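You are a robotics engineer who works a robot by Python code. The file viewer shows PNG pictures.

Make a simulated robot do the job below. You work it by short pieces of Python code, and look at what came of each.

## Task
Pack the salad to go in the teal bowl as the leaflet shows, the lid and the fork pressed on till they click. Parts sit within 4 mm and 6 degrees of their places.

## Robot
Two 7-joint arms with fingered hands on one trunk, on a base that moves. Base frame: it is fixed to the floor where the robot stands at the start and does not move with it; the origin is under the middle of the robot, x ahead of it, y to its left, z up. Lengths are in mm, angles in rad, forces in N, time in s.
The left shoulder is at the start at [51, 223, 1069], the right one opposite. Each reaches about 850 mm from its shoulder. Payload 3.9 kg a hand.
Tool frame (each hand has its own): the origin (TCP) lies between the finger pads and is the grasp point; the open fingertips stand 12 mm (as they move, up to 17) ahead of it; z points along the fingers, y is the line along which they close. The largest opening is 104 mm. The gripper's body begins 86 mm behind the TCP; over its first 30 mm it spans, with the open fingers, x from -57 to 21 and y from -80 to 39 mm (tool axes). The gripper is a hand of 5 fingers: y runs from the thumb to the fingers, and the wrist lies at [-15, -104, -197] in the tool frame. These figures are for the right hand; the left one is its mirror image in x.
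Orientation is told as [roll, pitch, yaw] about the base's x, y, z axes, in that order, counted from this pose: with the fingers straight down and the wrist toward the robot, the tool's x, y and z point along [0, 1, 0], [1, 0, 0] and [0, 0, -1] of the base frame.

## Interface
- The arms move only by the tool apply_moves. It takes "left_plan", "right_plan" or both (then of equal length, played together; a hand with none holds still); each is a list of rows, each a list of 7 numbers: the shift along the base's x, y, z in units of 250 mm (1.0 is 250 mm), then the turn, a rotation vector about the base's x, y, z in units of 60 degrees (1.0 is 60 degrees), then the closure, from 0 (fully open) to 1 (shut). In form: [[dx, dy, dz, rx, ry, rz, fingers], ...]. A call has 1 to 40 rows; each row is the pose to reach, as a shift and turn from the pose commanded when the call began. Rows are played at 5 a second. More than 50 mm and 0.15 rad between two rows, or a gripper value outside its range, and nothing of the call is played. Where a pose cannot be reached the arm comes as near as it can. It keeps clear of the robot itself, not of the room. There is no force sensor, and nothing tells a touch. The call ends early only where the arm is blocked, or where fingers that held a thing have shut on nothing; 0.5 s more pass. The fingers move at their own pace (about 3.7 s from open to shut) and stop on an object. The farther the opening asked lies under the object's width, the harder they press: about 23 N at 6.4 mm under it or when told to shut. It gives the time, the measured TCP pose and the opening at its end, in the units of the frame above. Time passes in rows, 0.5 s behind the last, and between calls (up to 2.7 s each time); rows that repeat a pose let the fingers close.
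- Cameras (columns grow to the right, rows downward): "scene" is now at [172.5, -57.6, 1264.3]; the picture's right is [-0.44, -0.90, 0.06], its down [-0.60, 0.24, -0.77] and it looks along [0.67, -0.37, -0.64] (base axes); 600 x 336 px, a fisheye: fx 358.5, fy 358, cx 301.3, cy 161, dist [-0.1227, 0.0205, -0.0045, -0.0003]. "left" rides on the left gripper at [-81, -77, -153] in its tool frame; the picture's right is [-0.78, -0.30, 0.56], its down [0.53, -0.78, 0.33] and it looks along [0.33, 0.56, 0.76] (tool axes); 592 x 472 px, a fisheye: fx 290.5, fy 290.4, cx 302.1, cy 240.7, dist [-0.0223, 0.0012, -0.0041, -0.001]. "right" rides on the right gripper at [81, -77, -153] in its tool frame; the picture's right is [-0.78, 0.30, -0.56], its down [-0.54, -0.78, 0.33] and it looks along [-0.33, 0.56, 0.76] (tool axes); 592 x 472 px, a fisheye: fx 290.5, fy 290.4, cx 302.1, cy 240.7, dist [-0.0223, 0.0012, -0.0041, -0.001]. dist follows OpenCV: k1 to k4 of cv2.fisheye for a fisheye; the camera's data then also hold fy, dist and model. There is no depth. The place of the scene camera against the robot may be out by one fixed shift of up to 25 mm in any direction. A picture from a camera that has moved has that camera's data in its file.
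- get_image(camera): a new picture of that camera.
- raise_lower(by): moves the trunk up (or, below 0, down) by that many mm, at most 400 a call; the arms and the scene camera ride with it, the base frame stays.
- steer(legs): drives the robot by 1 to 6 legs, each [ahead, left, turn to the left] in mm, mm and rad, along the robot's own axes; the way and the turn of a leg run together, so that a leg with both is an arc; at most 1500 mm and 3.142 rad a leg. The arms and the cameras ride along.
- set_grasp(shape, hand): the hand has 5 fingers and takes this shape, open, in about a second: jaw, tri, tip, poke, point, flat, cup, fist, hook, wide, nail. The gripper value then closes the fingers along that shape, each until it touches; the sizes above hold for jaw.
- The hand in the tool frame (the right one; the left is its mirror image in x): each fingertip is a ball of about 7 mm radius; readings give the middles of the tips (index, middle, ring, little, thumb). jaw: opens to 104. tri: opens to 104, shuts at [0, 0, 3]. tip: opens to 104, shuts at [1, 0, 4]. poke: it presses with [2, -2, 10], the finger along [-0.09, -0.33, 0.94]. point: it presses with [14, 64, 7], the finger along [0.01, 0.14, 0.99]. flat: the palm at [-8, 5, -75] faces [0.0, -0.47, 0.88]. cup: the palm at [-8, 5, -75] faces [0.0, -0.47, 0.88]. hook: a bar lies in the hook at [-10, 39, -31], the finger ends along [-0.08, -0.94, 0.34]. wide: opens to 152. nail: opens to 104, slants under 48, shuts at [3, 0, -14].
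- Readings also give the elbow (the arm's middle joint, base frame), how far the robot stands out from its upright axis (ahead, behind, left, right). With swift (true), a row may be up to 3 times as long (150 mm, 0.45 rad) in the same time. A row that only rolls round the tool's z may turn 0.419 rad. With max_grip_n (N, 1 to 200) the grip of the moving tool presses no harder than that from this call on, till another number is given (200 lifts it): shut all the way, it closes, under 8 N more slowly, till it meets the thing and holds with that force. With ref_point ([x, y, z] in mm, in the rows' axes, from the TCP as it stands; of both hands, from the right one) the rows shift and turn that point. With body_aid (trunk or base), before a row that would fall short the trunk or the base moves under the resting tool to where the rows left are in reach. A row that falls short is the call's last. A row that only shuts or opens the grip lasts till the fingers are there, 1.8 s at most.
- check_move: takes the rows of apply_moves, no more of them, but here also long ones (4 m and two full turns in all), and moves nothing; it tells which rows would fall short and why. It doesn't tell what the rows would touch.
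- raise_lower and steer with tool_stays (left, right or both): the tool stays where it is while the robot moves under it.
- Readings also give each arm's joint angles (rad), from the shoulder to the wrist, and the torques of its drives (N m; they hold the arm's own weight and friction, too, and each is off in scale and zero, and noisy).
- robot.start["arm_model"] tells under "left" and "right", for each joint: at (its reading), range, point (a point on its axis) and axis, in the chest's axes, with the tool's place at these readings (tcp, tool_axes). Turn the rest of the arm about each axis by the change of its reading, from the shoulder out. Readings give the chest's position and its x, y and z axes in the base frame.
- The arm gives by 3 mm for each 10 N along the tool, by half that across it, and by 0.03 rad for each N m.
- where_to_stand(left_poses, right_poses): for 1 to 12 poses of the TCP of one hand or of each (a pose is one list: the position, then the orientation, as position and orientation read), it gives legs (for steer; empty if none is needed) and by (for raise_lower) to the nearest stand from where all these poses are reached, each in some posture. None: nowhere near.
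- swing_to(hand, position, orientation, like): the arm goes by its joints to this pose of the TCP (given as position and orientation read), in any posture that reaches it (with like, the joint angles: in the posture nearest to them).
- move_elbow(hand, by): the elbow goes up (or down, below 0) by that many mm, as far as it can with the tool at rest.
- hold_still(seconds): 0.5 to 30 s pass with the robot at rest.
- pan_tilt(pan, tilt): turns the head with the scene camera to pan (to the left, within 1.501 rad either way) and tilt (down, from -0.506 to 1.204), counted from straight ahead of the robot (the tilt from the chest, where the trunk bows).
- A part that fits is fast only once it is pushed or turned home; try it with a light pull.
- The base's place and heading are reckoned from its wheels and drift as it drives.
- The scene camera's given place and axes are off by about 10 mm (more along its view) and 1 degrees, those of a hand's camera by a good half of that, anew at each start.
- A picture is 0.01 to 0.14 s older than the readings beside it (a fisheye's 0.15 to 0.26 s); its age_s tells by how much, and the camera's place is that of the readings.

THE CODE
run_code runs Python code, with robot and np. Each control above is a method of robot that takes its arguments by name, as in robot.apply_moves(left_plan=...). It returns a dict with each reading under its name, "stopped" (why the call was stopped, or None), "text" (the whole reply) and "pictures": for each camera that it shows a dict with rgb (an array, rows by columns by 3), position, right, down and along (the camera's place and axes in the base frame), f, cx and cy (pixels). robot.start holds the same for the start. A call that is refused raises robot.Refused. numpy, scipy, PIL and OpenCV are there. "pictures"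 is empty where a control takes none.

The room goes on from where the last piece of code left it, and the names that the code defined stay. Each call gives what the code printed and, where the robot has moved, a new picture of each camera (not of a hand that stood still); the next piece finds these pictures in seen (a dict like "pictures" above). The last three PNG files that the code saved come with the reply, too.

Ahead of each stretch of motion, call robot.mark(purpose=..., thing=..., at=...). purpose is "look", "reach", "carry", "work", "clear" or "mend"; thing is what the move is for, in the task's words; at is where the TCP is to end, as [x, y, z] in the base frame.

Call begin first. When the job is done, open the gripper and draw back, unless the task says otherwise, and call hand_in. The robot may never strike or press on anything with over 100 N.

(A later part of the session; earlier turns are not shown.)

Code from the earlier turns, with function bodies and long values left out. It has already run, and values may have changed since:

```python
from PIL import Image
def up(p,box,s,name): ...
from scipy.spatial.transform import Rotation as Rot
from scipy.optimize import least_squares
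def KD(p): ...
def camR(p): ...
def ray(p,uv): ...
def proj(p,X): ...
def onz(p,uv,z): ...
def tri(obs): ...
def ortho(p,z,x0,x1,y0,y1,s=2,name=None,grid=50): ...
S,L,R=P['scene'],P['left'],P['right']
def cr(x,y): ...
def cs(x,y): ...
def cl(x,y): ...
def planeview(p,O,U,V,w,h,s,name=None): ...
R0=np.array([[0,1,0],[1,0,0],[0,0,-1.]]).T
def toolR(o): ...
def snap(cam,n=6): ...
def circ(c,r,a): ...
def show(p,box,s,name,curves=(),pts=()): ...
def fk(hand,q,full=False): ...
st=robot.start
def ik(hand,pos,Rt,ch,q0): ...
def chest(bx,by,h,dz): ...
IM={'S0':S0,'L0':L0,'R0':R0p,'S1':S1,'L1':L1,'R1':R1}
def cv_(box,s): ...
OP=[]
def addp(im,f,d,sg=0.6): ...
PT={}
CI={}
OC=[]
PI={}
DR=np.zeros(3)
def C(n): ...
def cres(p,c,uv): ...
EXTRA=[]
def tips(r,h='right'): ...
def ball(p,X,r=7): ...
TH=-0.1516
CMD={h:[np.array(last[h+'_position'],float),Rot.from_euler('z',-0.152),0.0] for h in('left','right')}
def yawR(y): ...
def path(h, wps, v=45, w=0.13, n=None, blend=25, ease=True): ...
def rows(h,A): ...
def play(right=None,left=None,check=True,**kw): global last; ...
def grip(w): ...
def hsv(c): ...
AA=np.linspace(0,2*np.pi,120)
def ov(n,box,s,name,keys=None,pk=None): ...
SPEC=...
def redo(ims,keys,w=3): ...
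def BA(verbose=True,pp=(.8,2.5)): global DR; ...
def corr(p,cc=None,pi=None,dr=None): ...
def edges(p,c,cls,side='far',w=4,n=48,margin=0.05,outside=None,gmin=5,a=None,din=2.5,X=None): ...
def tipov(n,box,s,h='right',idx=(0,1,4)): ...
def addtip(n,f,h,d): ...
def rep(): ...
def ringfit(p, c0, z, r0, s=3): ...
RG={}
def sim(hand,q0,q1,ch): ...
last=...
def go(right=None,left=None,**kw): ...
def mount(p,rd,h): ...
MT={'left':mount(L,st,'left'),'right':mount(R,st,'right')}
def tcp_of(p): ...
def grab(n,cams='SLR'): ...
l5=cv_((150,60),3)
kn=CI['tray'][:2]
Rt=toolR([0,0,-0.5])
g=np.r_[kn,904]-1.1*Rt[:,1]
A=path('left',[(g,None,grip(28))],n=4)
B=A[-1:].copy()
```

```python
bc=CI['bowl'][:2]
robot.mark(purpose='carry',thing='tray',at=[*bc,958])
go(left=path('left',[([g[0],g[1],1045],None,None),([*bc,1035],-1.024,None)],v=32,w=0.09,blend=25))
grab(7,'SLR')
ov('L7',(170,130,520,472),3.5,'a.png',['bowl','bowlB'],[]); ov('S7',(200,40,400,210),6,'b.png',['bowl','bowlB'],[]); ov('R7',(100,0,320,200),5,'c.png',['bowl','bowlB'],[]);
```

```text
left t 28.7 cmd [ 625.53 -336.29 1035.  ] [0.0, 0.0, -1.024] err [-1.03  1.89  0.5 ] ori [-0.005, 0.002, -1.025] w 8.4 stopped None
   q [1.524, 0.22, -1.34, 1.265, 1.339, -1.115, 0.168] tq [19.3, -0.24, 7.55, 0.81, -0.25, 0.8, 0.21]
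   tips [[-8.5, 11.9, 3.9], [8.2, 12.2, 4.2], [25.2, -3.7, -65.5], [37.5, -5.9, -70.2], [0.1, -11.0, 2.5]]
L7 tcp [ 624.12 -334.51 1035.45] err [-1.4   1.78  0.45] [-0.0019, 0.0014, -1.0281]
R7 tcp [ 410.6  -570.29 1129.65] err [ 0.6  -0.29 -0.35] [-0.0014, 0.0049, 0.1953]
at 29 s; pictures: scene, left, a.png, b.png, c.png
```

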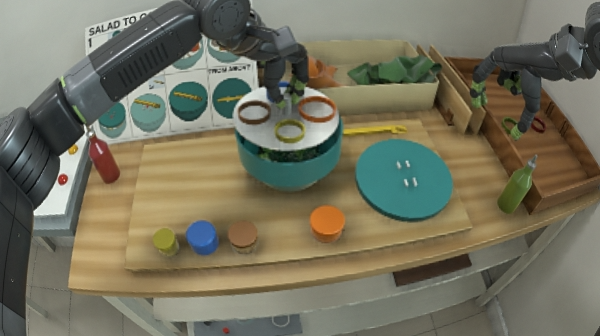

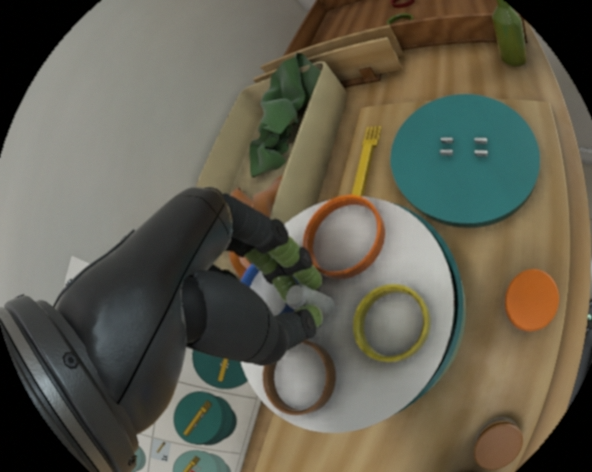

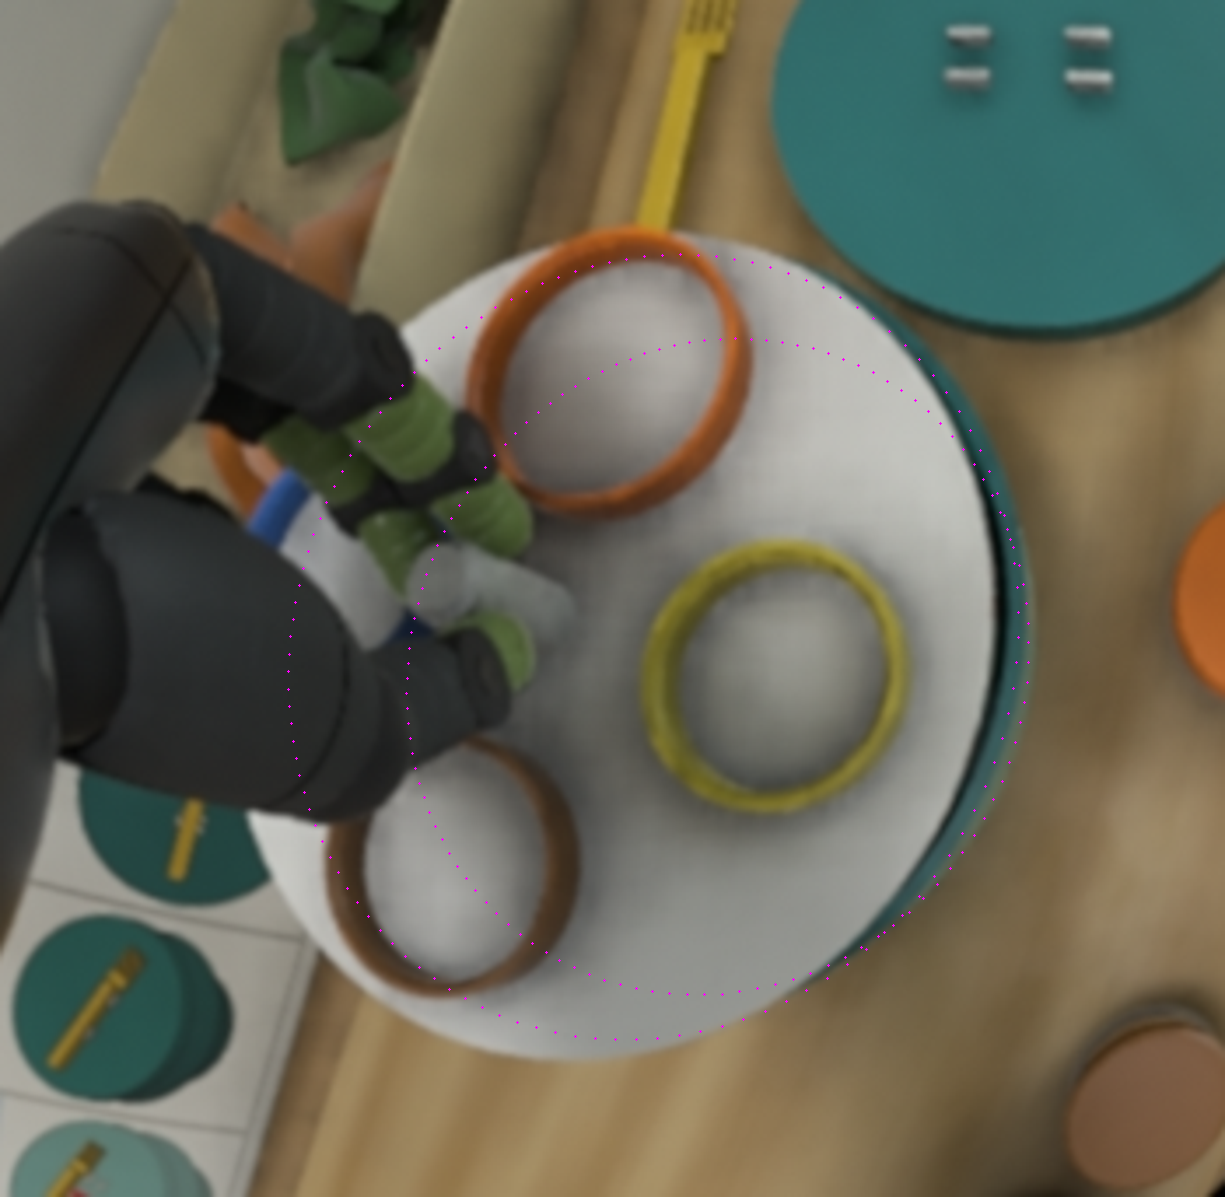

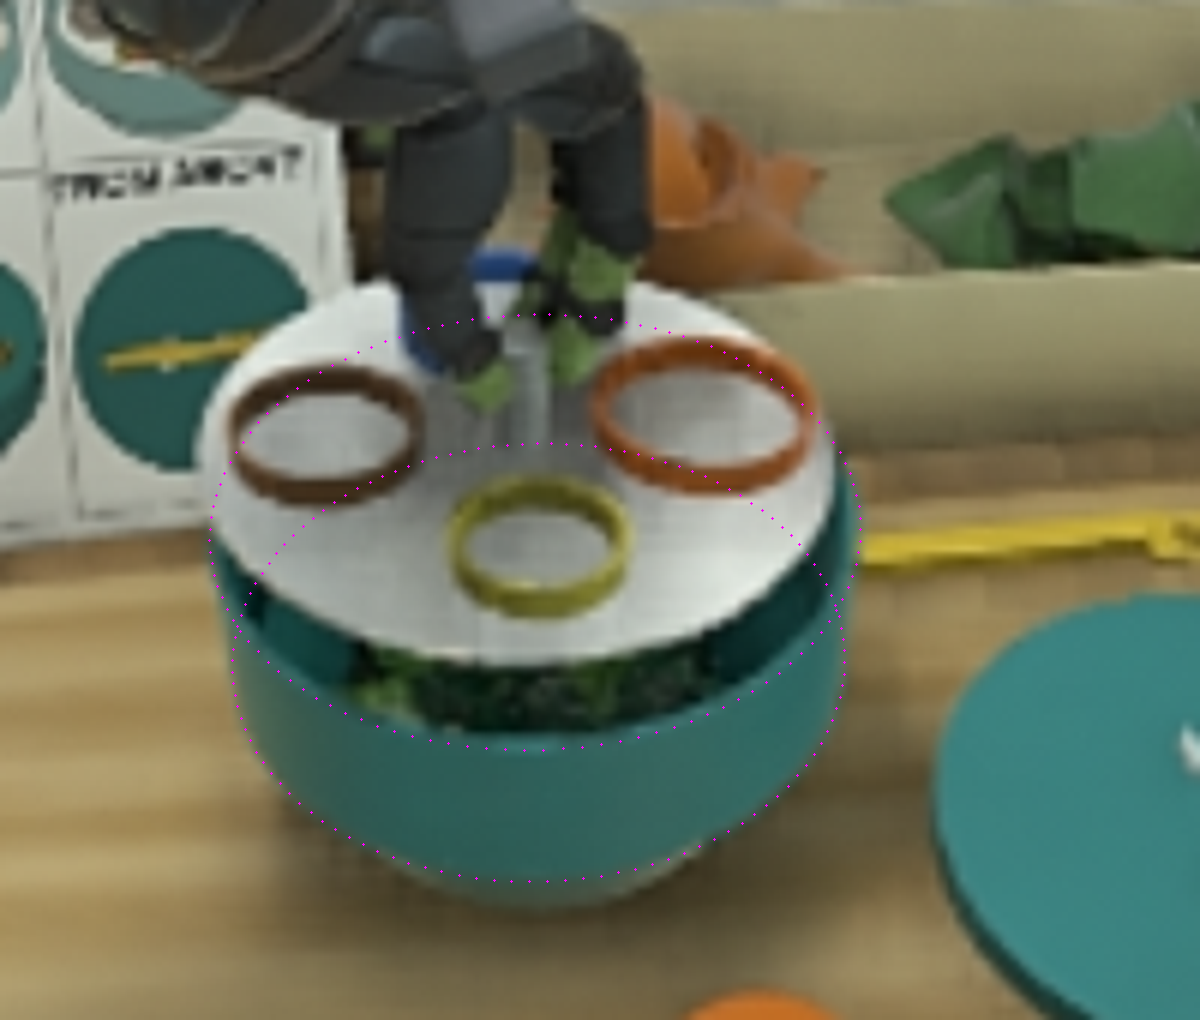

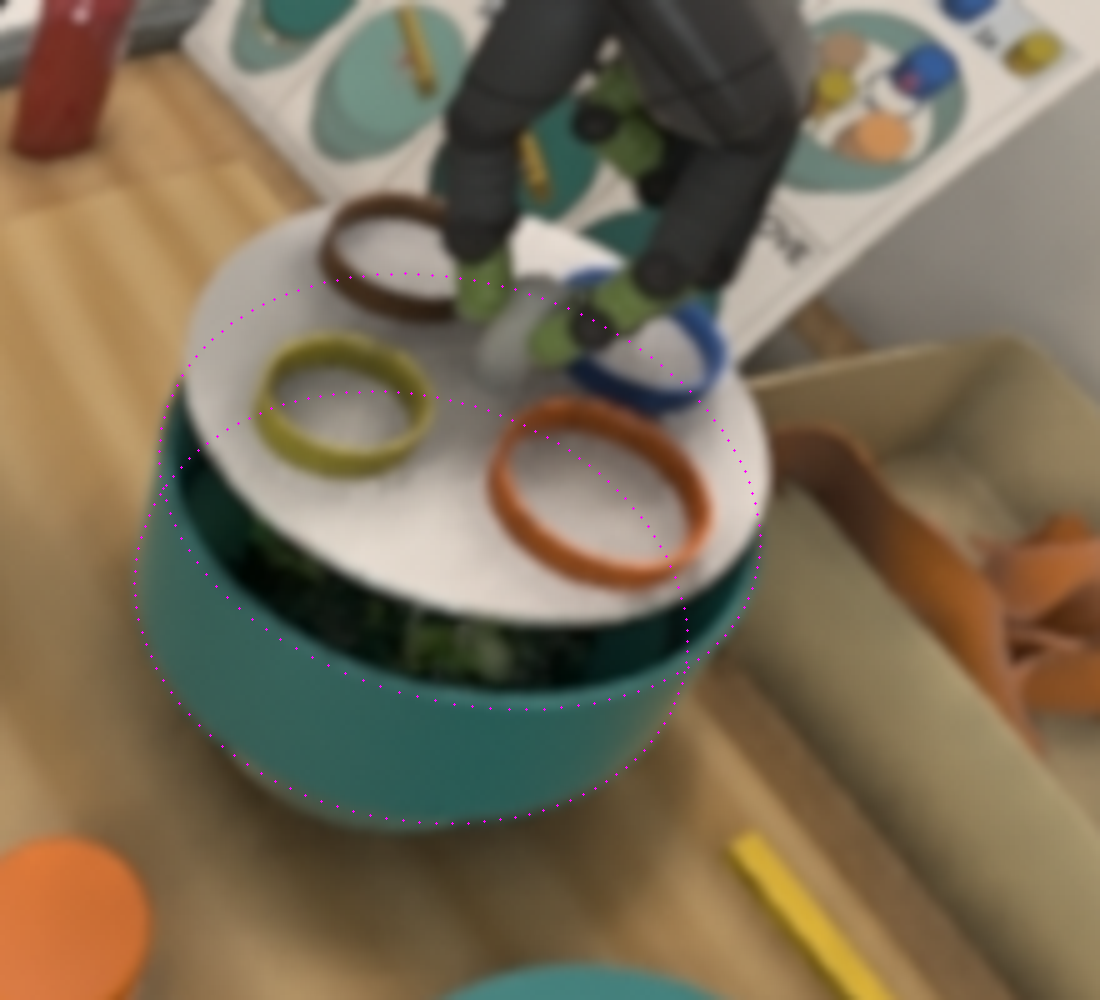

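```python
def register(n,keys,w=3,pp=(1,3)):
    # small pose correction of one picture against the standing things
    PI.setdefault(n,np.zeros(6))
    for ww in (w,2):
        redo([n],keys,ww)
        def f(x):
            p=corr(IM[n],None,x); res=[x/np.repeat(pp,3)]
            for o in OC:
                if o[0]==n:
                    e=cres(p,CI[o[1]],o[2]); res.append(e/np.sqrt(np.sqrt(1+(e/0.5)**2))/o[3])
            for o in OP:
                if o[0]==n: res.append((proj(p,PT[o[1]])-o[2])/o[3])
            return np.concatenate(res)
        s=least_squares(f,PI[n]); PI[n]=s.x
    p=C(n); print(n,'reg',s.x,[(o[1],len(o[2]),round(float(np.median(np.abs(cres(p,CI[o[1]],o[2])))),2)) for o in OC if o[0]==n])
def disc(x,dz=0):
    M=Rot.from_rotvec([x[3],x[4],0]).as_matrix()
    return lambda r,a:x[:3]+np.stack([r*np.cos(a),r*np.sin(a),dz+0*a],-1)@M.T
def dres(p,x,r,dz,uv):
    M=Rot.from_rotvec([x[3],x[4],0]).as_matrix(); c=x[:3]+M[:,2]*dz; d=ray(p,uv); t=((c-p['position'])@M[:,2])/(d@M[:,2]); X=(p['position']+d*t[:,None]-c)@M
    a=np.arctan2(X[:,1],X[:,0]); D=disc(x,dz); u0=proj(p,D(r,a)); tt=proj(p,D(r,a+.01))-u0; tt/=np.linalg.norm(tt,axis=1)[:,None]; d=uv-u0
    return d[:,0]*tt[:,1]-d[:,1]*tt[:,0]
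def fitdisc(ims,x0,parts,prior=(20,20,20,.2,.2),ws=(6,3,2),n=72,filt=None,**kw):
    x=np.array(x0,float)
    for w in ws:
        E=[]
        for nme in ims:
            p=C(nme)
            for r,dz,cls,side in parts:
                e=edges(p,[0,0,0,r],cls,side,w=w,n=n,X=disc(x,dz),**kw)
                if filt and len(e): e=e[filt(nme,e)]
                if len(e): E.append((nme,p,r,dz,e))
        f=lambda y:np.concatenate([dres(p,y,r,dz,e)/0.5 for _,p,r,dz,e in E]+[(y-x0)/np.array(prior)])
        s=least_squares(f,x,loss='soft_l1',x_scale=[1,1,1,.01,.01]); x=s.x
    sd=np.sqrt(np.diag(np.linalg.inv(s.jac.T@s.jac)))
    print('disc',x[:3],'tilt deg',np.degrees(x[3:]),'sd',sd[:3],np.degrees(sd[3:]),[(a,len(e),round(float(np.median(np.abs(dres(p,x,r,dz,e)))),2)) for a,p,r,dz,e in E])
    return x,E
def ovd(n,box,s,name,x,parts,E=()):
    p=C(n); return show(p,box,s,name,[proj(p,disc(x,dz)(r,AA)) for r,dz,_,_ in parts],[e[4] for e in E if e[0]==n])
addp('L7',cv_((170,130),3.5),dict(c1=(968,76),c2=(969,34),c3=(1089,78),c4=(1088,35)))
STAT=['bowlB','lid','lidB','olive','blue','orange','brown']
for n in('L7','S7','R7'): register(n,STAT)
parts=[(88.9,0,'white','all')]
x0=np.r_[IM['L7']['rd']['left_position']-[0,0,26.3],0,0]
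for ims in(['L7'],['S7','R7'],['L7','S7','R7']): x,E=fitdisc(ims,x0,parts,outside='any')
print('offset to bowl',x[:2]-CI['bowl'][:2])
ovd('L7',(170,130,520,472),3,'a.png',x,parts,E);ovd('R7',(100,0,320,200),4,'b.png',x,parts,E);
```

```text
L7 reg [ 0.85  1.01  0.11  4.29 -2.06  4.34] [('lid', 31, 0.09), ('lidB', 9, 0.38), ('orange', 13, 0.1), ('brown', 6, 0.72)]
S7 reg [ 0.03 -0.05 -0.06 -0.19  0.39 -0.28] [('bowlB', 12, 0.05), ('lid', 28, 0.1), ('lidB', 18, 0.5), ('olive', 10, 0.3), ('blue', 10, 0.2), ('orange', 10, 0.1)]
R7 reg [-0.21  0.21 -0.83  0.14  0.61 -1.6 ] [('bowlB', 11, 0.1), ('lid', 33, 0.11), ('lidB', 13, 0.21), ('olive', 4, 0.2), ('blue', 10, 0.15), ('orange', 11, 0.2), ('brown', 10, 0.4)]
disc [ 624.63 -332.72 1008.12] tilt deg [3.28 0.29] sd [0.08 0.13 0.21] [0.2  0.27] [('L7', 48, 0.1)]
disc [ 624.02 -331.43 1007.27] tilt deg [3.22 0.22] sd [0.3  0.15 0.29] [0.16 0.13] [('S7', 54, 0.2), ('R7', 56, 0.2)]
disc [ 624.52 -332.15 1007.38] tilt deg [ 2.91 -0.03] sd [0.1  0.1  0.16] [0.14 0.13] [('L7', 48, 0.39), ('S7', 54, 0.31), ('R7', 56, 0.39)]
offset to bowl [-1.    4.14]
at 29 s; pictures: a.png, b.png
```

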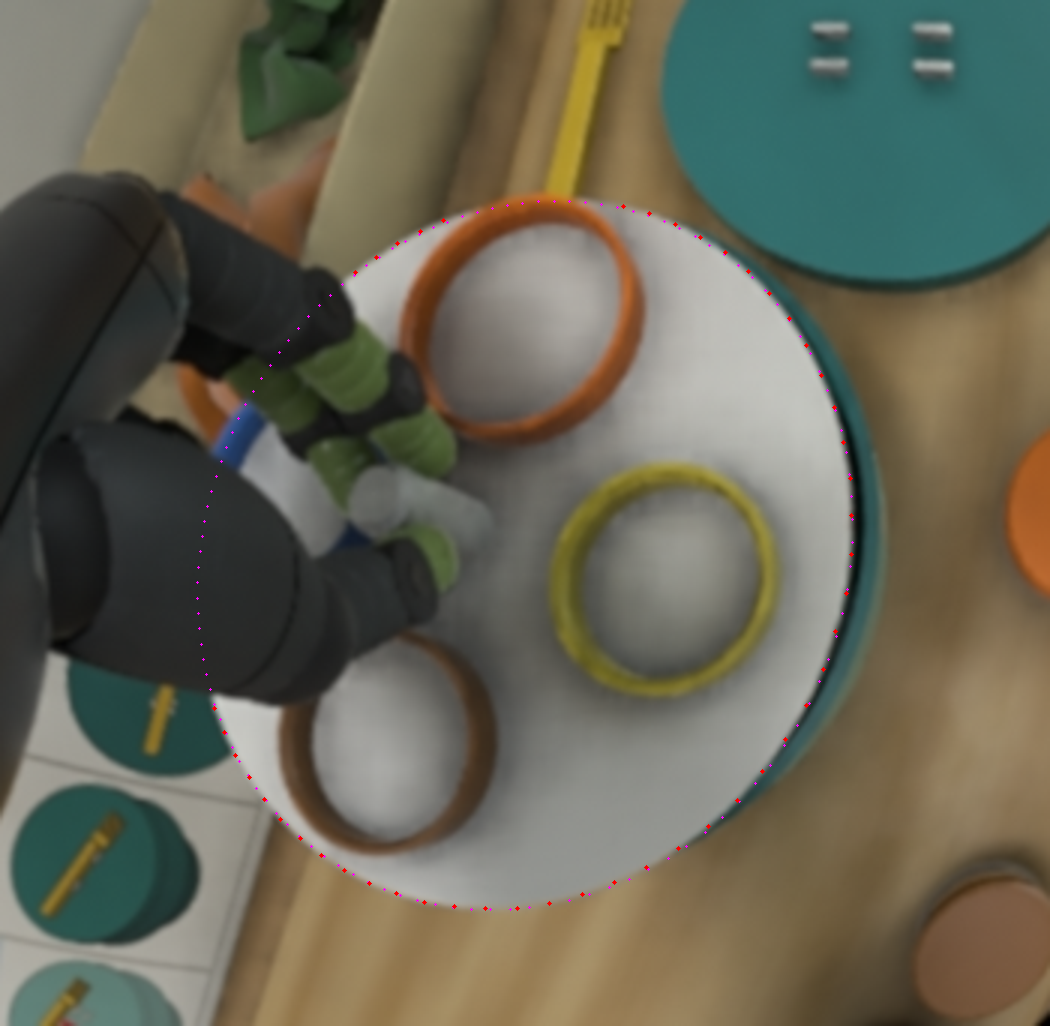

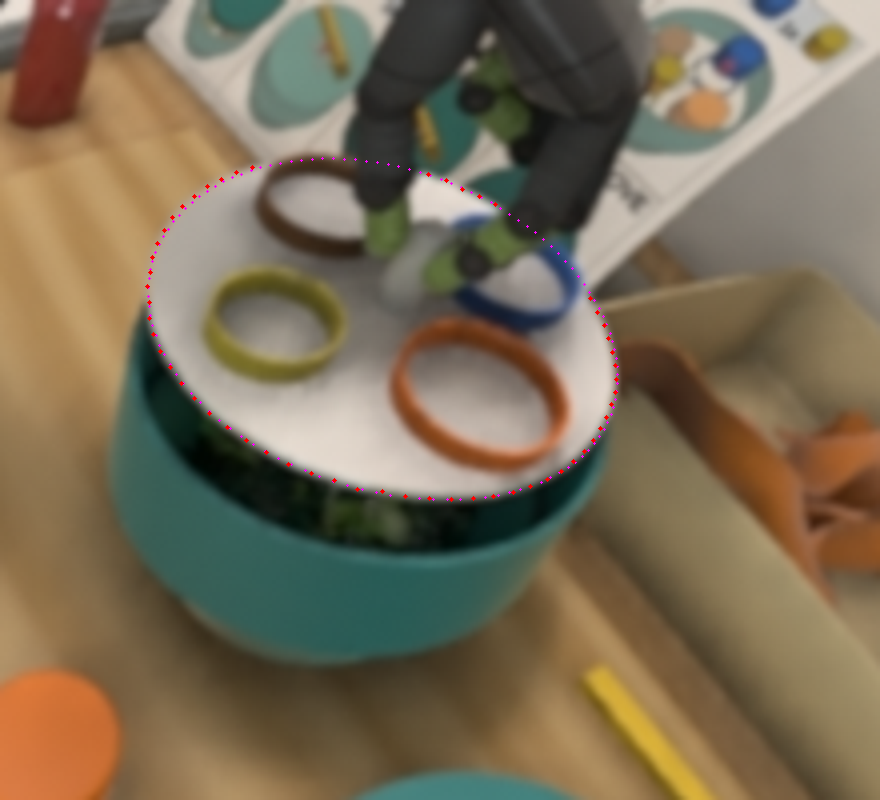

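```python
def ringangles(n,c,z,keys=('brown','orange','olive','blue')):
    out={}
    for k,ang in(('brown',90),('blue',0),('orange',-90),('olive',180)):
        if k not in keys: continue
        a=np.radians(ang)+TH; y=ringfit(C(n),c[:2]+52.7*np.array([np.cos(a),np.sin(a)]),z,RG[k][2]); out[k]=y
    return out
o=ringangles('S7',x,x[2]+5,('brown','orange','olive')); d=o['olive'][:2]-x[:2]; print(o,np.degrees(np.arctan2(-d[1],-d[0])-TH))
o=ringangles('L7',x,x[2]+5,('olive',)); d=o['olive'][:2]-x[:2]; print(o,np.degrees(np.arctan2(-d[1],-d[0])-TH))
def relmove(h,obj,tgt,rotvec):
    Q=Rot.from_rotvec(rotvec); return (np.array(tgt)+Q.apply(CMD[h][0]-obj),Q*CMD[h][1],None)
wp=relmove('left',x[:3],[*CI['bowl'][:2],986],[-np.radians(3.1),-np.radians(0.1),0]); print(wp[0])
go(left=path('left',[wp],n=4))
grab(8,'SLR')
for n in('L8','S8','R8'): register(n,STAT)
x0=np.r_[CI['bowl'][:2],986,0,0]
for ims in(['L8'],['S8','R8'],['L8','S8','R8']): x,E=fitdisc(ims,x0,parts,outside='any')
print('offset to bowl',x[:2]-CI['bowl'][:2])
ov('L8',(170,130,520,472),3,'a.png',['bowl','bowlB'],[]);ov('R8',(100,0,320,200),4,'b.png',['bowl','bowlB'],[]);
```

```text
{'brown': array([ 635.24, -280.33,   25.33]), 'orange': array([ 613.48, -382.72,   28.78]), 'olive': array([ 573.74, -324.37,   20.79])} -0.01860170014169266
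{'olive': array([ 574.59, -325.18,   22.02])} 0.7414301250999089
[ 626.48 -338.92 1013.81]
left t 30.5 cmd [ 626.48 -338.92 1013.81] [-0.027, -0.047, -1.023] err [1.02 0.32 0.59] ori [-0.029, -0.044, -1.024] w 8.2 stopped None
   q [1.468, 0.239, -1.335, 1.285, 1.312, -1.044, 0.168] tq [19.57, -0.5, 7.86, 1.28, -0.1, 0.7, 0.08]
   tips [[-9.1, 11.2, 4.2], [7.6, 10.9, 3.8], [25.2, -3.7, -65.5], [37.5, -5.9, -70.2], [-1.4, -10.4, 2.6]]
L8 tcp [ 626.65 -336.52 1014.15] err [0.17 2.41 0.34] [-0.026, -0.0448, -1.0268]
R8 tcp [ 410.59 -570.54 1129.63] err [ 0.59 -0.54 -0.37] [-0.001, 0.0047, 0.1951]
L8 reg [-0.35 -1.06 -0.67  0.11  0.39 -0.05] [('lid', 31, 0.09), ('lidB', 7, 0.52), ('orange', 13, 0.12)]
S8 reg [ 0.01  0.04  0.02 -0.02  0.41  0.21] [('bowlB', 12, 0.1), ('lid', 28, 0.1), ('lidB', 18, 0.43), ('olive', 10, 0.25), ('blue', 10, 0.11), ('orange', 10, 0.11), ('brown', 8, 0.75)]
R8 reg [-0.25  0.59 -0.66  0.27  0.29 -0.92] [('bowlB', 11, 0.1), ('lid', 33, 0.1), ('lidB', 13, 0.31), ('olive', 4, 0.34), ('blue', 10, 0.22), ('orange', 11, 0.2), ('brown', 9, 0.28)]
disc [ 625.41 -339.1   986.04] tilt deg [-0.96  0.19] sd [0.08 0.13 0.2 ] [0.19 0.27] [('L8', 49, 0.09)]
disc [ 625.64 -339.32  985.17] tilt deg [-0.51 -0.47] sd [0.3  0.15 0.3 ] [0.17 0.15] [('S8', 55, 0.2), ('R8', 56, 0.19)]
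disc [ 625.34 -339.34  985.6 ] tilt deg [-0.68 -0.4 ] sd [0.08 0.09 0.14] [0.12 0.12] [('L8', 49, 0.2), ('S8', 53, 0.2), ('R8', 56, 0.21)]
offset to bowl [-0.19 -3.05]
at 31 s; pictures: scene, left, a.png, b.png
```

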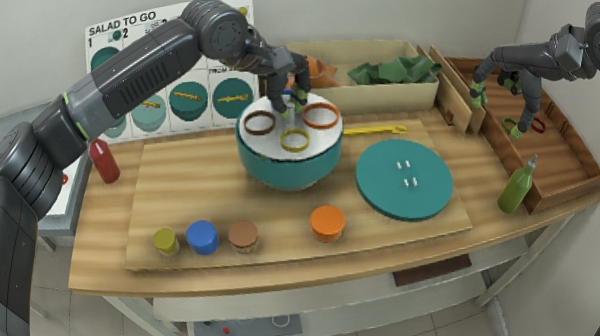

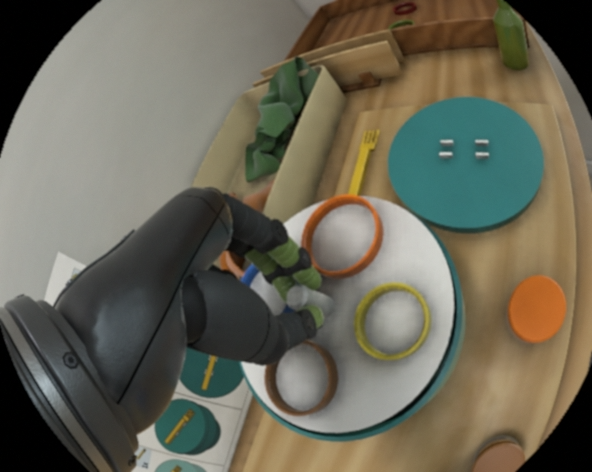

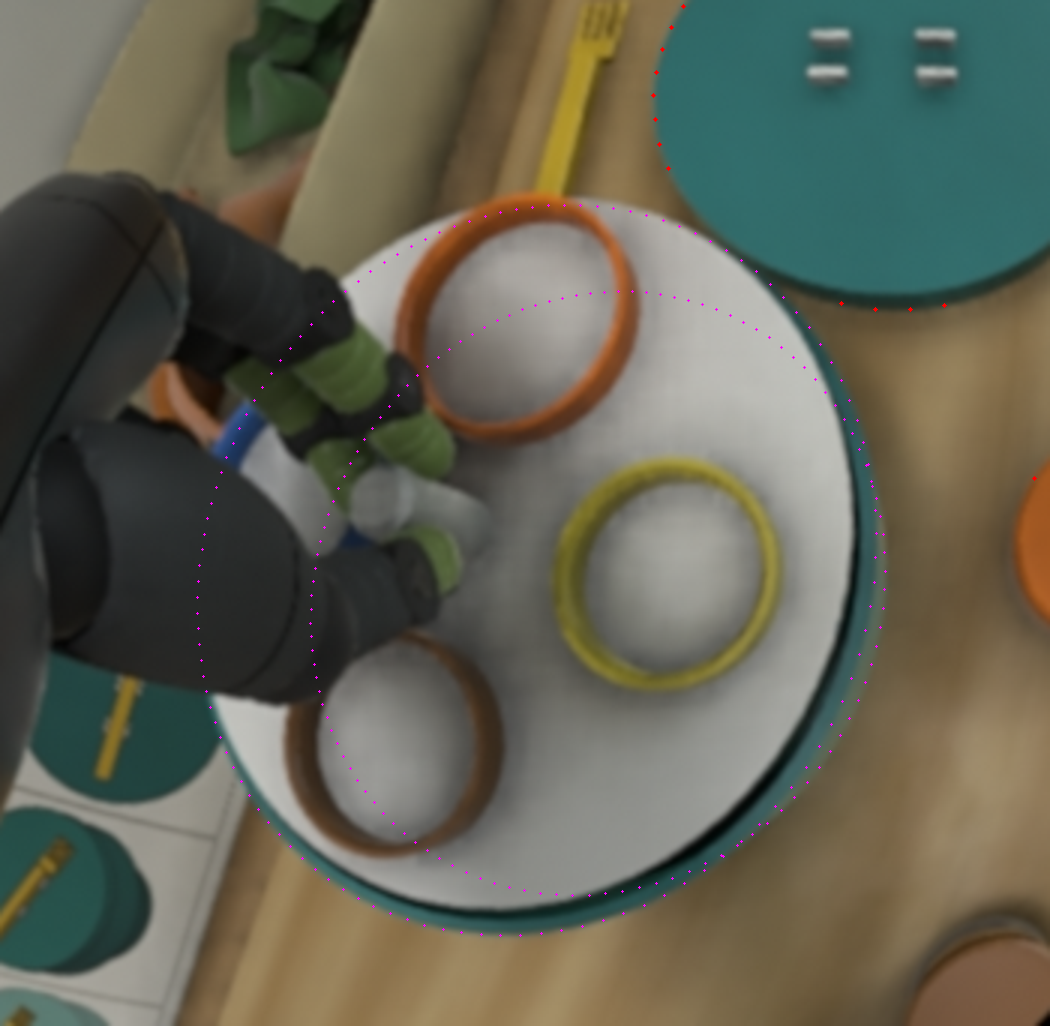

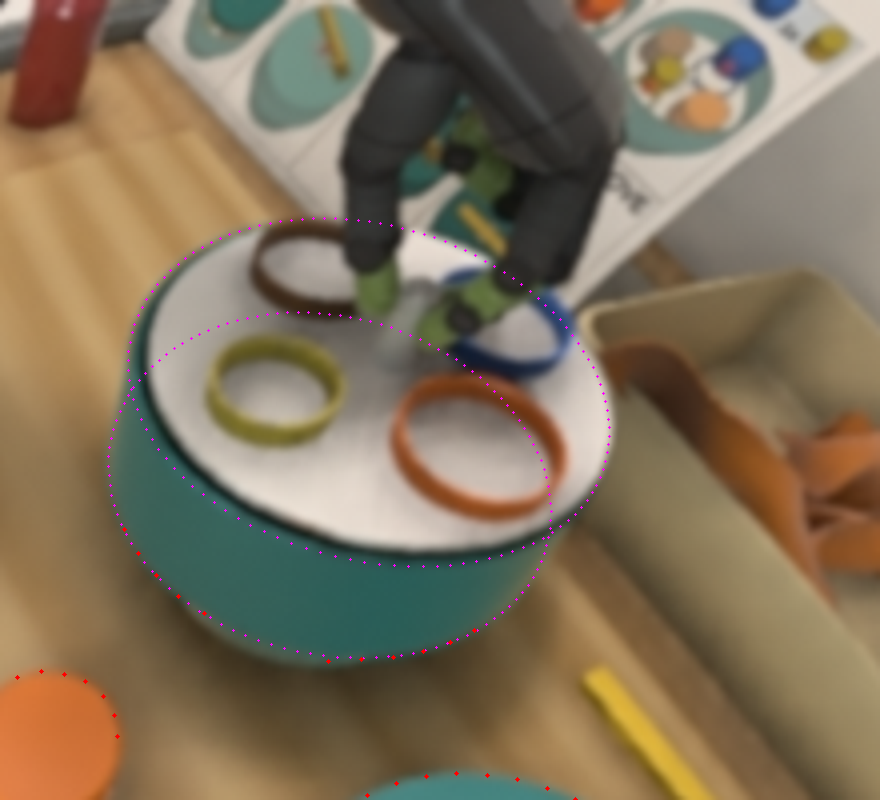

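```python
c0=CMD['left'][0]; Q=Rot.from_rotvec([0.008,0.003,-0.025])*CMD['left'][1]
A=np.vstack([path('left',[(c0+[0.1,2.5,-1],Q,None)],n=1),path('left',[(c0+[0.1,2.5,-3],Q,None)],n=1),path('left',[(c0+[0.1,2.5,-7],Q,None)],n=1),path('left',[(c0+[0.1,2.5,-12],Q,None)],n=1)])
go(left=A)
grab(9,'SLR')
for n in('L9','S9','R9'): register(n,STAT)
x0=np.r_[CI['bowl'][:2],974,0,0]
for ims in(['L9'],['S9','R9']): x,E=fitdisc(ims,x0,[(88.9,0,'white','far')],outside='any')
ov('L9',(170,130,520,472),3,'a.png',['bowl','bowlB'],[]);
```

```text
left t 31.7 cmd [ 626.58 -336.42 1001.81] [-0.025, -0.039, -1.048] err [ 0.32  1.92 -0.11] ori [-0.022, -0.035, -1.048] w 8.2 stopped None
   q [1.449, 0.241, -1.339, 1.279, 1.314, -1.035, 0.131] tq [19.38, -1.14, 7.75, 1.7, -0.19, 0.8, 0.19]
   tips [[-9.1, 11.2, 4.2], [7.6, 10.9, 3.8], [25.2, -3.7, -65.5], [37.5, -5.9, -70.2], [-1.4, -10.4, 2.6]]
L9 tcp [ 625.21 -335.74 1003.02] err [-1.37  0.69  1.21] [-0.0228, -0.0366, -1.0496]
R9 tcp [ 410.69 -570.34 1129.63] err [ 0.69 -0.34 -0.37] [-0.0011, 0.0048, 0.1952]
L9 reg [ 0.44  0.49 -0.38  1.33 -1.97 -0.15] [('lid', 31, 0.06), ('lidB', 5, 0.48), ('orange', 12, 0.18)]
S9 reg [ 0.    0.07  0.01 -0.15  0.45  0.2 ] [('bowlB', 12, 0.11), ('lid', 27, 0.1), ('lidB', 17, 0.38), ('olive', 10, 0.2), ('blue', 10, 0.19), ('orange', 10, 0.11), ('brown', 7, 0.8)]
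R9 reg [-0.27  0.49 -0.65  0.3   0.44 -1.07] [('bowlB', 11, 0.09), ('lid', 33, 0.12), ('lidB', 13, 0.28), ('olive', 4, 0.33), ('blue', 10, 0.17), ('orange', 11, 0.22), ('brown', 9, 0.4)]
disc [ 625.3  -336.51  975.62] tilt deg [-0.23  0.38] sd [0.26 0.24 0.27] [0.27 0.48] [('L9', 26, 0.03)]
disc [ 625.72 -336.55  975.53] tilt deg [0.17 0.12] sd [0.56 0.33 0.49] [0.37 0.56] [('S9', 23, 0.17), ('R9', 26, 0.08)]
at 32 s; pictures: scene, left, a.png
```

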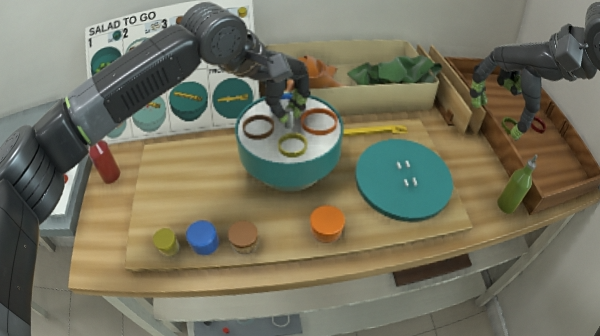

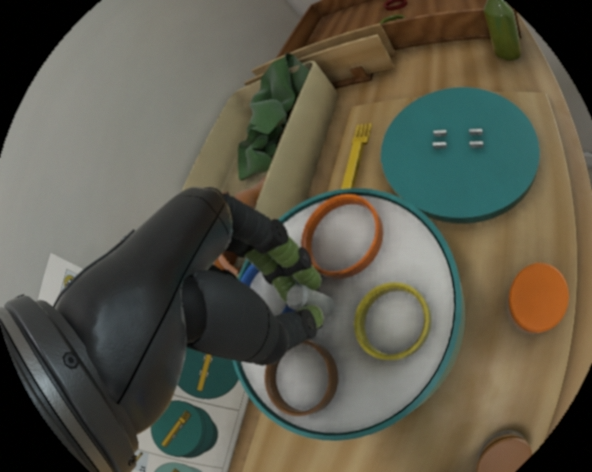

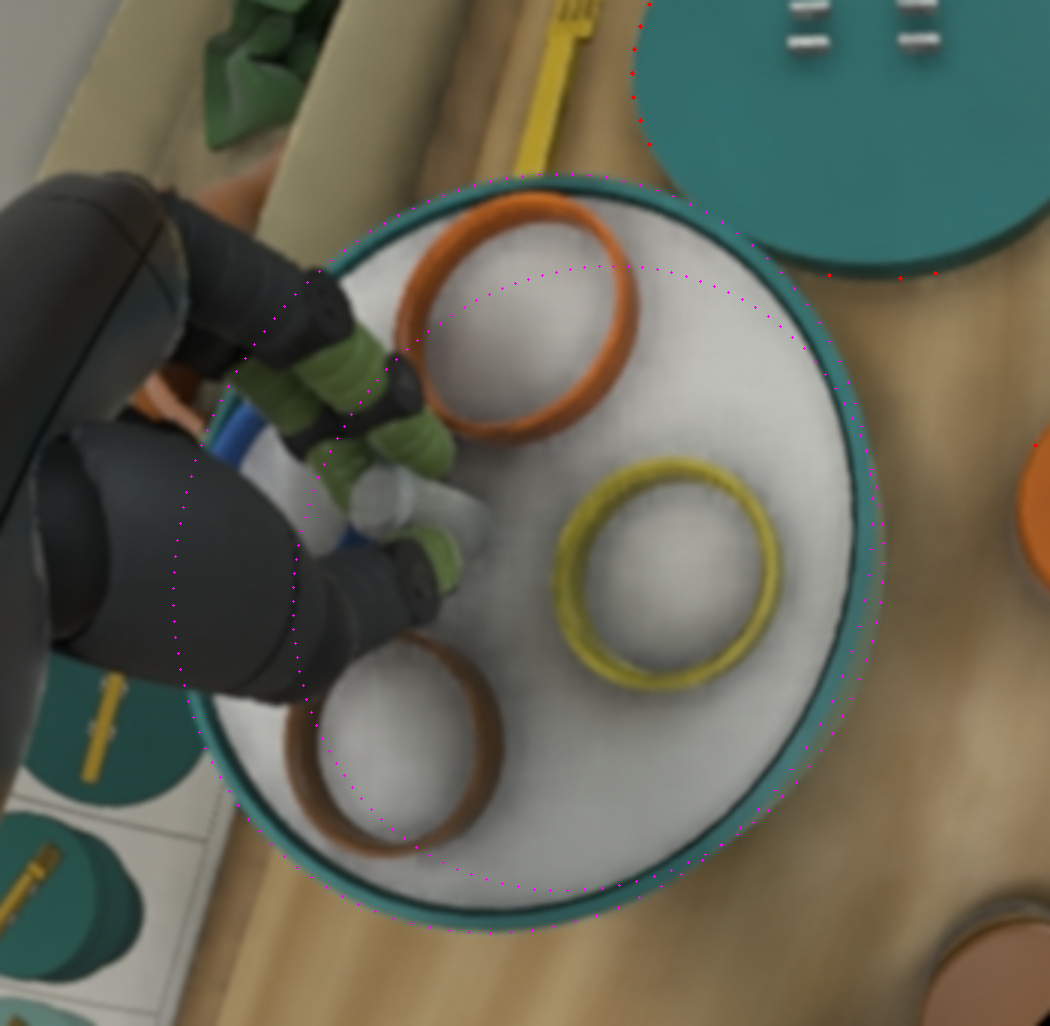

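```python
go(left=path('left',[(CMD['left'][0]+[0,0,-43],None,None)],n=7))
grab(10,'SLR')
STAT=['bowl']+STAT
def C(n): return corr(IM[n],None,PI.get(n),DR if n in('S0','L0','R0') else None)
for n in('L10','S10','R10'): register(n,STAT)
x0=np.r_[CI['bowl'][:2],932.5,0,0]
for ims in(['L10'],['S10','R10']): x,E=fitdisc(ims,x0,[(88.9,0,'white','far')],outside='any')
a=show(IM['L9'],(220,170,470,440),3,None); b=show(IM['L10'],(220,170,470,440),3,None); Image.fromarray(np.hstack([a,b])).save('a.png')
```

```text
left t 33.4 cmd [ 626.58 -336.42  958.81] [-0.025, -0.039, -1.048] err [-0.58  0.72  2.79] ori [-0.019, -0.036, -1.049] w 8.2 stopped None
   q [1.395, 0.243, -1.386, 1.269, 1.285, -0.958, 0.129] tq [17.43, 0.16, 6.87, 1.18, -0.01, 0.53, 0.12]
   tips [[-9.1, 11.2, 4.2], [7.6, 10.9, 3.8], [25.2, -3.7, -65.5], [37.5, -5.9, -70.2], [-1.4, -10.4, 2.6]]
L10 tcp [ 625.36 -334.34  962.61] err [-1.22  2.09  3.8 ] [-0.0191, -0.0379, -1.0507]
R10 tcp [ 410.38 -570.33 1129.78] err [ 0.38 -0.33 -0.22] [-0.0012, 0.0043, 0.1954]
L10 reg [ 0.09 -1.26 -1.25  0.23  0.5   1.03] [('bowl', 21, 0.1), ('lid', 31, 0.09), ('lidB', 6, 0.76), ('orange', 12, 0.11)]
S10 reg [ 0.2   0.03 -0.09  0.14  0.21 -0.12] [('bowl', 13, 0.2), ('bowlB', 12, 0.12), ('lid', 27, 0.11), ('lidB', 19, 0.39), ('olive', 10, 0.24), ('blue', 10, 0.18), ('orange', 10, 0.12), ('brown', 9, 0.8)]
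R10 reg [-0.09  0.55 -0.72  0.22  0.4  -0.69] [('bowl', 16, 0.22), ('bowlB', 11, 0.19), ('lid', 33, 0.12), ('lidB', 13, 0.3), ('olive', 4, 0.26), ('blue', 10, 0.29), ('orange', 11, 0.19), ('brown', 10, 0.36)]
disc [ 625.53 -336.29  932.5 ] tilt deg [0. 0.] sd [20. 20. 20.] [11.46 11.46] []
disc [ 631.18 -332.6   919.49] tilt deg [-5.18 -9.26] sd [1.4  1.1  1.78] [1.21 1.83] [('S10', 16, 0.62), ('R10', 14, 0.63)]
at 33 s; pictures: scene, left, a.png
```

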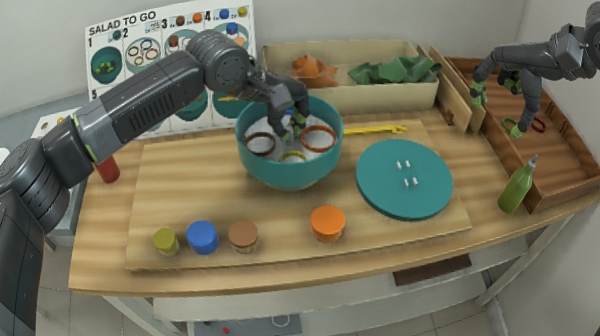

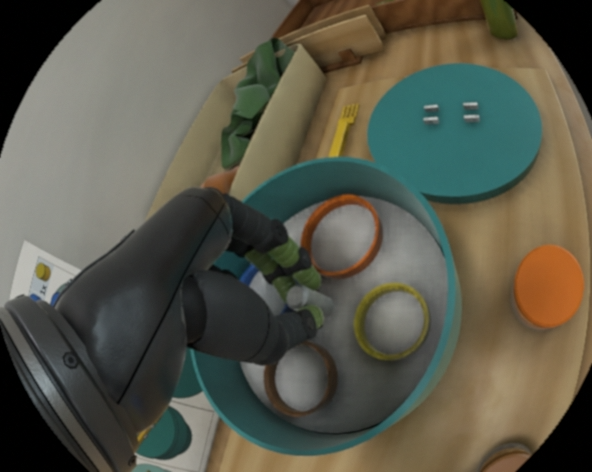

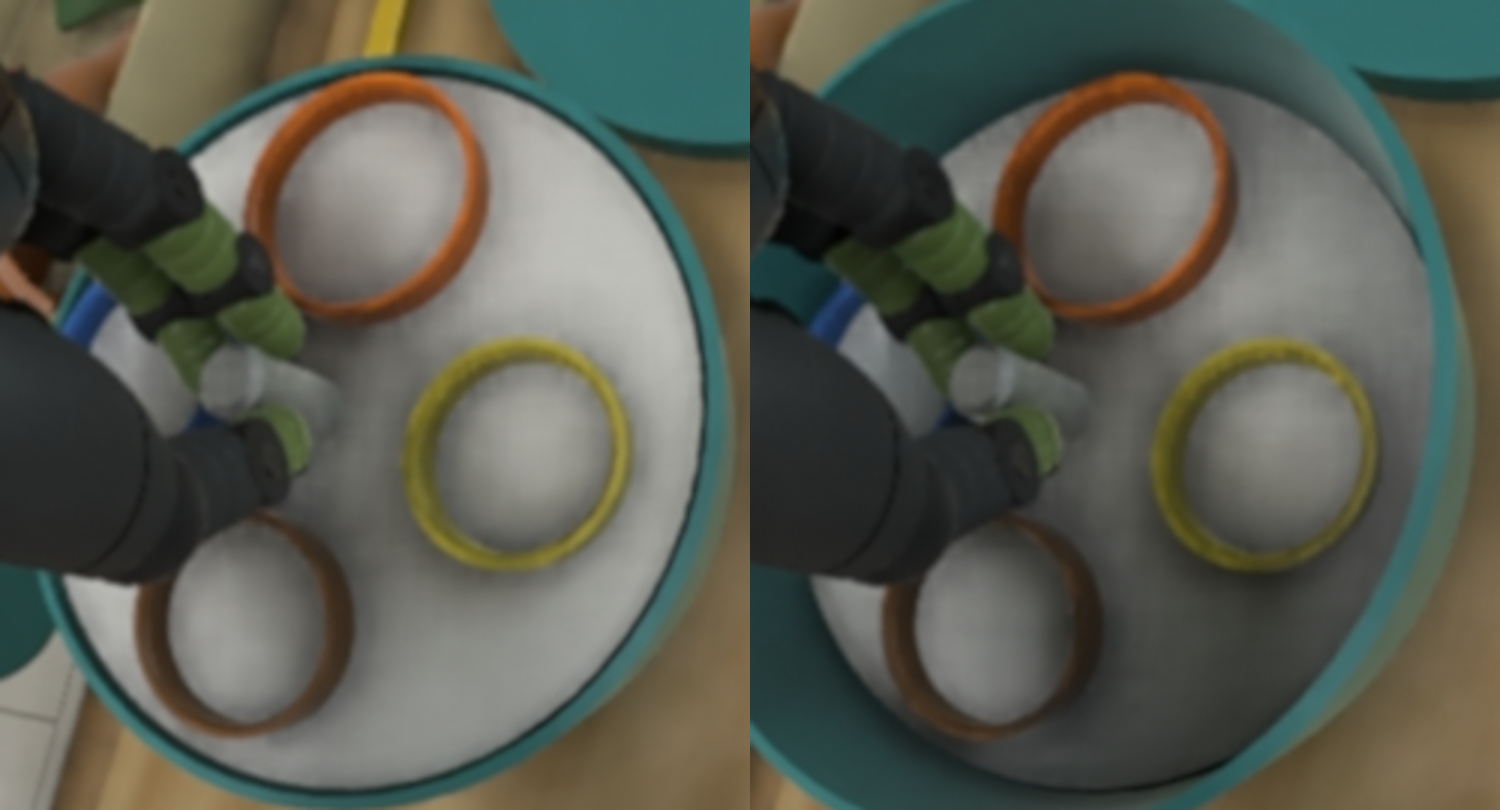

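```python
CI.pop('tray'); PT.pop('knob'); OC[:]=[o for o in OC if o[1]!='tray']; OP[:]=[o for o in OP if o[1]!='knob']; del EXTRA[4]
robot.mark(purpose='clear',thing='tray',at=[560,70,1100])
c0=CMD['left'][0].copy()
A0=path('left',[(c0+[0,0,1.5],None,grip(34))],n=1)
go(left=np.vstack([A0,A0,A0]))
Al=path('left',[(c0+[0,0,75],None,None),([560,70,1100],-1.45,None)],blend=40)
oc=CI['orange'][:2]
Ar=path('right',[([oc[0]-8,oc[1]-15,1000],0.05,grip(80)),([*oc,945],0.03,grip(80))],blend=40)
k=7; n=max(len(Al),k+len(Ar)); hold=np.r_[CMD['right'][0],0,0,0,CMD['right'][2]]
Ar=np.vstack([np.tile(hold,(n-len(Ar),1)),Ar]); Al=np.vstack([Al,np.tile(Al[-1],(n-len(Al),1))]); print(n)
robot.mark(purpose='reach',thing='orange cup',at=[*oc,903])
go(Ar,Al)
grab(11,'SLR')
ov('R11',(150,0,520,472),2.5,'a.png',None,[]); ov('S11',(200,60,400,230),6,'b.png',['bowl','bowlB'],[]); ov('L11',(170,20,420,250),5,'c.png',None,[]);
```

```text
left t 34.5 cmd [ 626.58 -336.42  960.31] [-0.025, -0.039, -1.048] err [-0.38  0.92  0.79] ori [-0.022, -0.034, -1.047] w 26.1 stopped None
   q [1.393, 0.243, -1.386, 1.269, 1.285, -0.96, 0.127] tq [18.62, -0.27, 7.23, 2.0, -0.19, 0.64, 0.12]
   tips [[-9.5, 21.8, 4.2], [8.0, 21.2, 3.3], [25.2, -6.2, -63.2], [37.0, -6.8, -67.8], [-0.6, -23.2, 3.2]]
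16
right t 38.9 cmd [ 465.77 -355.3   945.  ] [0.0, 0.0, 0.03] err [0.03 0.1  0.3 ] ori [0.001, 0.0, 0.032] w 80.7 stopped None
   q [1.222, 0.768, -1.361, 2.239, 0.717, -1.477, 1.239] tq [13.14, 1.88, 5.47, 0.26, -0.74, 0.37, 0.17]
   tips [[9.0, 46.7, 4.1], [-8.8, 47.2, 4.3], [-24.7, -7.4, -55.5], [-36.2, -8.2, -61.6], [0.4, -47.7, 3.5]]
left t 38.9 cmd [ 560.   70. 1100.] [0.0, 0.0, -1.45] err [-1.7  3.  -0.2] ori [-0.002, -0.003, -1.45] w 32.9 stopped None
   q [1.424, 1.182, -1.025, 1.588, 2.011, -1.536, -0.829] tq [11.74, 1.28, 7.25, 0.39, 0.4, 0.44, 0.14]
   tips [[-8.8, 23.4, 4.4], [7.9, 23.6, 3.2], [24.0, -7.6, -54.7], [35.7, -7.8, -62.0], [0.5, -25.4, 3.2]]
L11 tcp [ 557.27   72.33 1100.01] err [-2.73  2.33  0.01] [-0.0014, -0.0014, -1.4534]
R11 tcp [ 464.34 -354.72  945.71] err [-1.44  0.57  0.71] [-0.0, 0.0014, 0.0297]
at 39 s; pictures: scene, right, left, a.png, b.png, c.png
```

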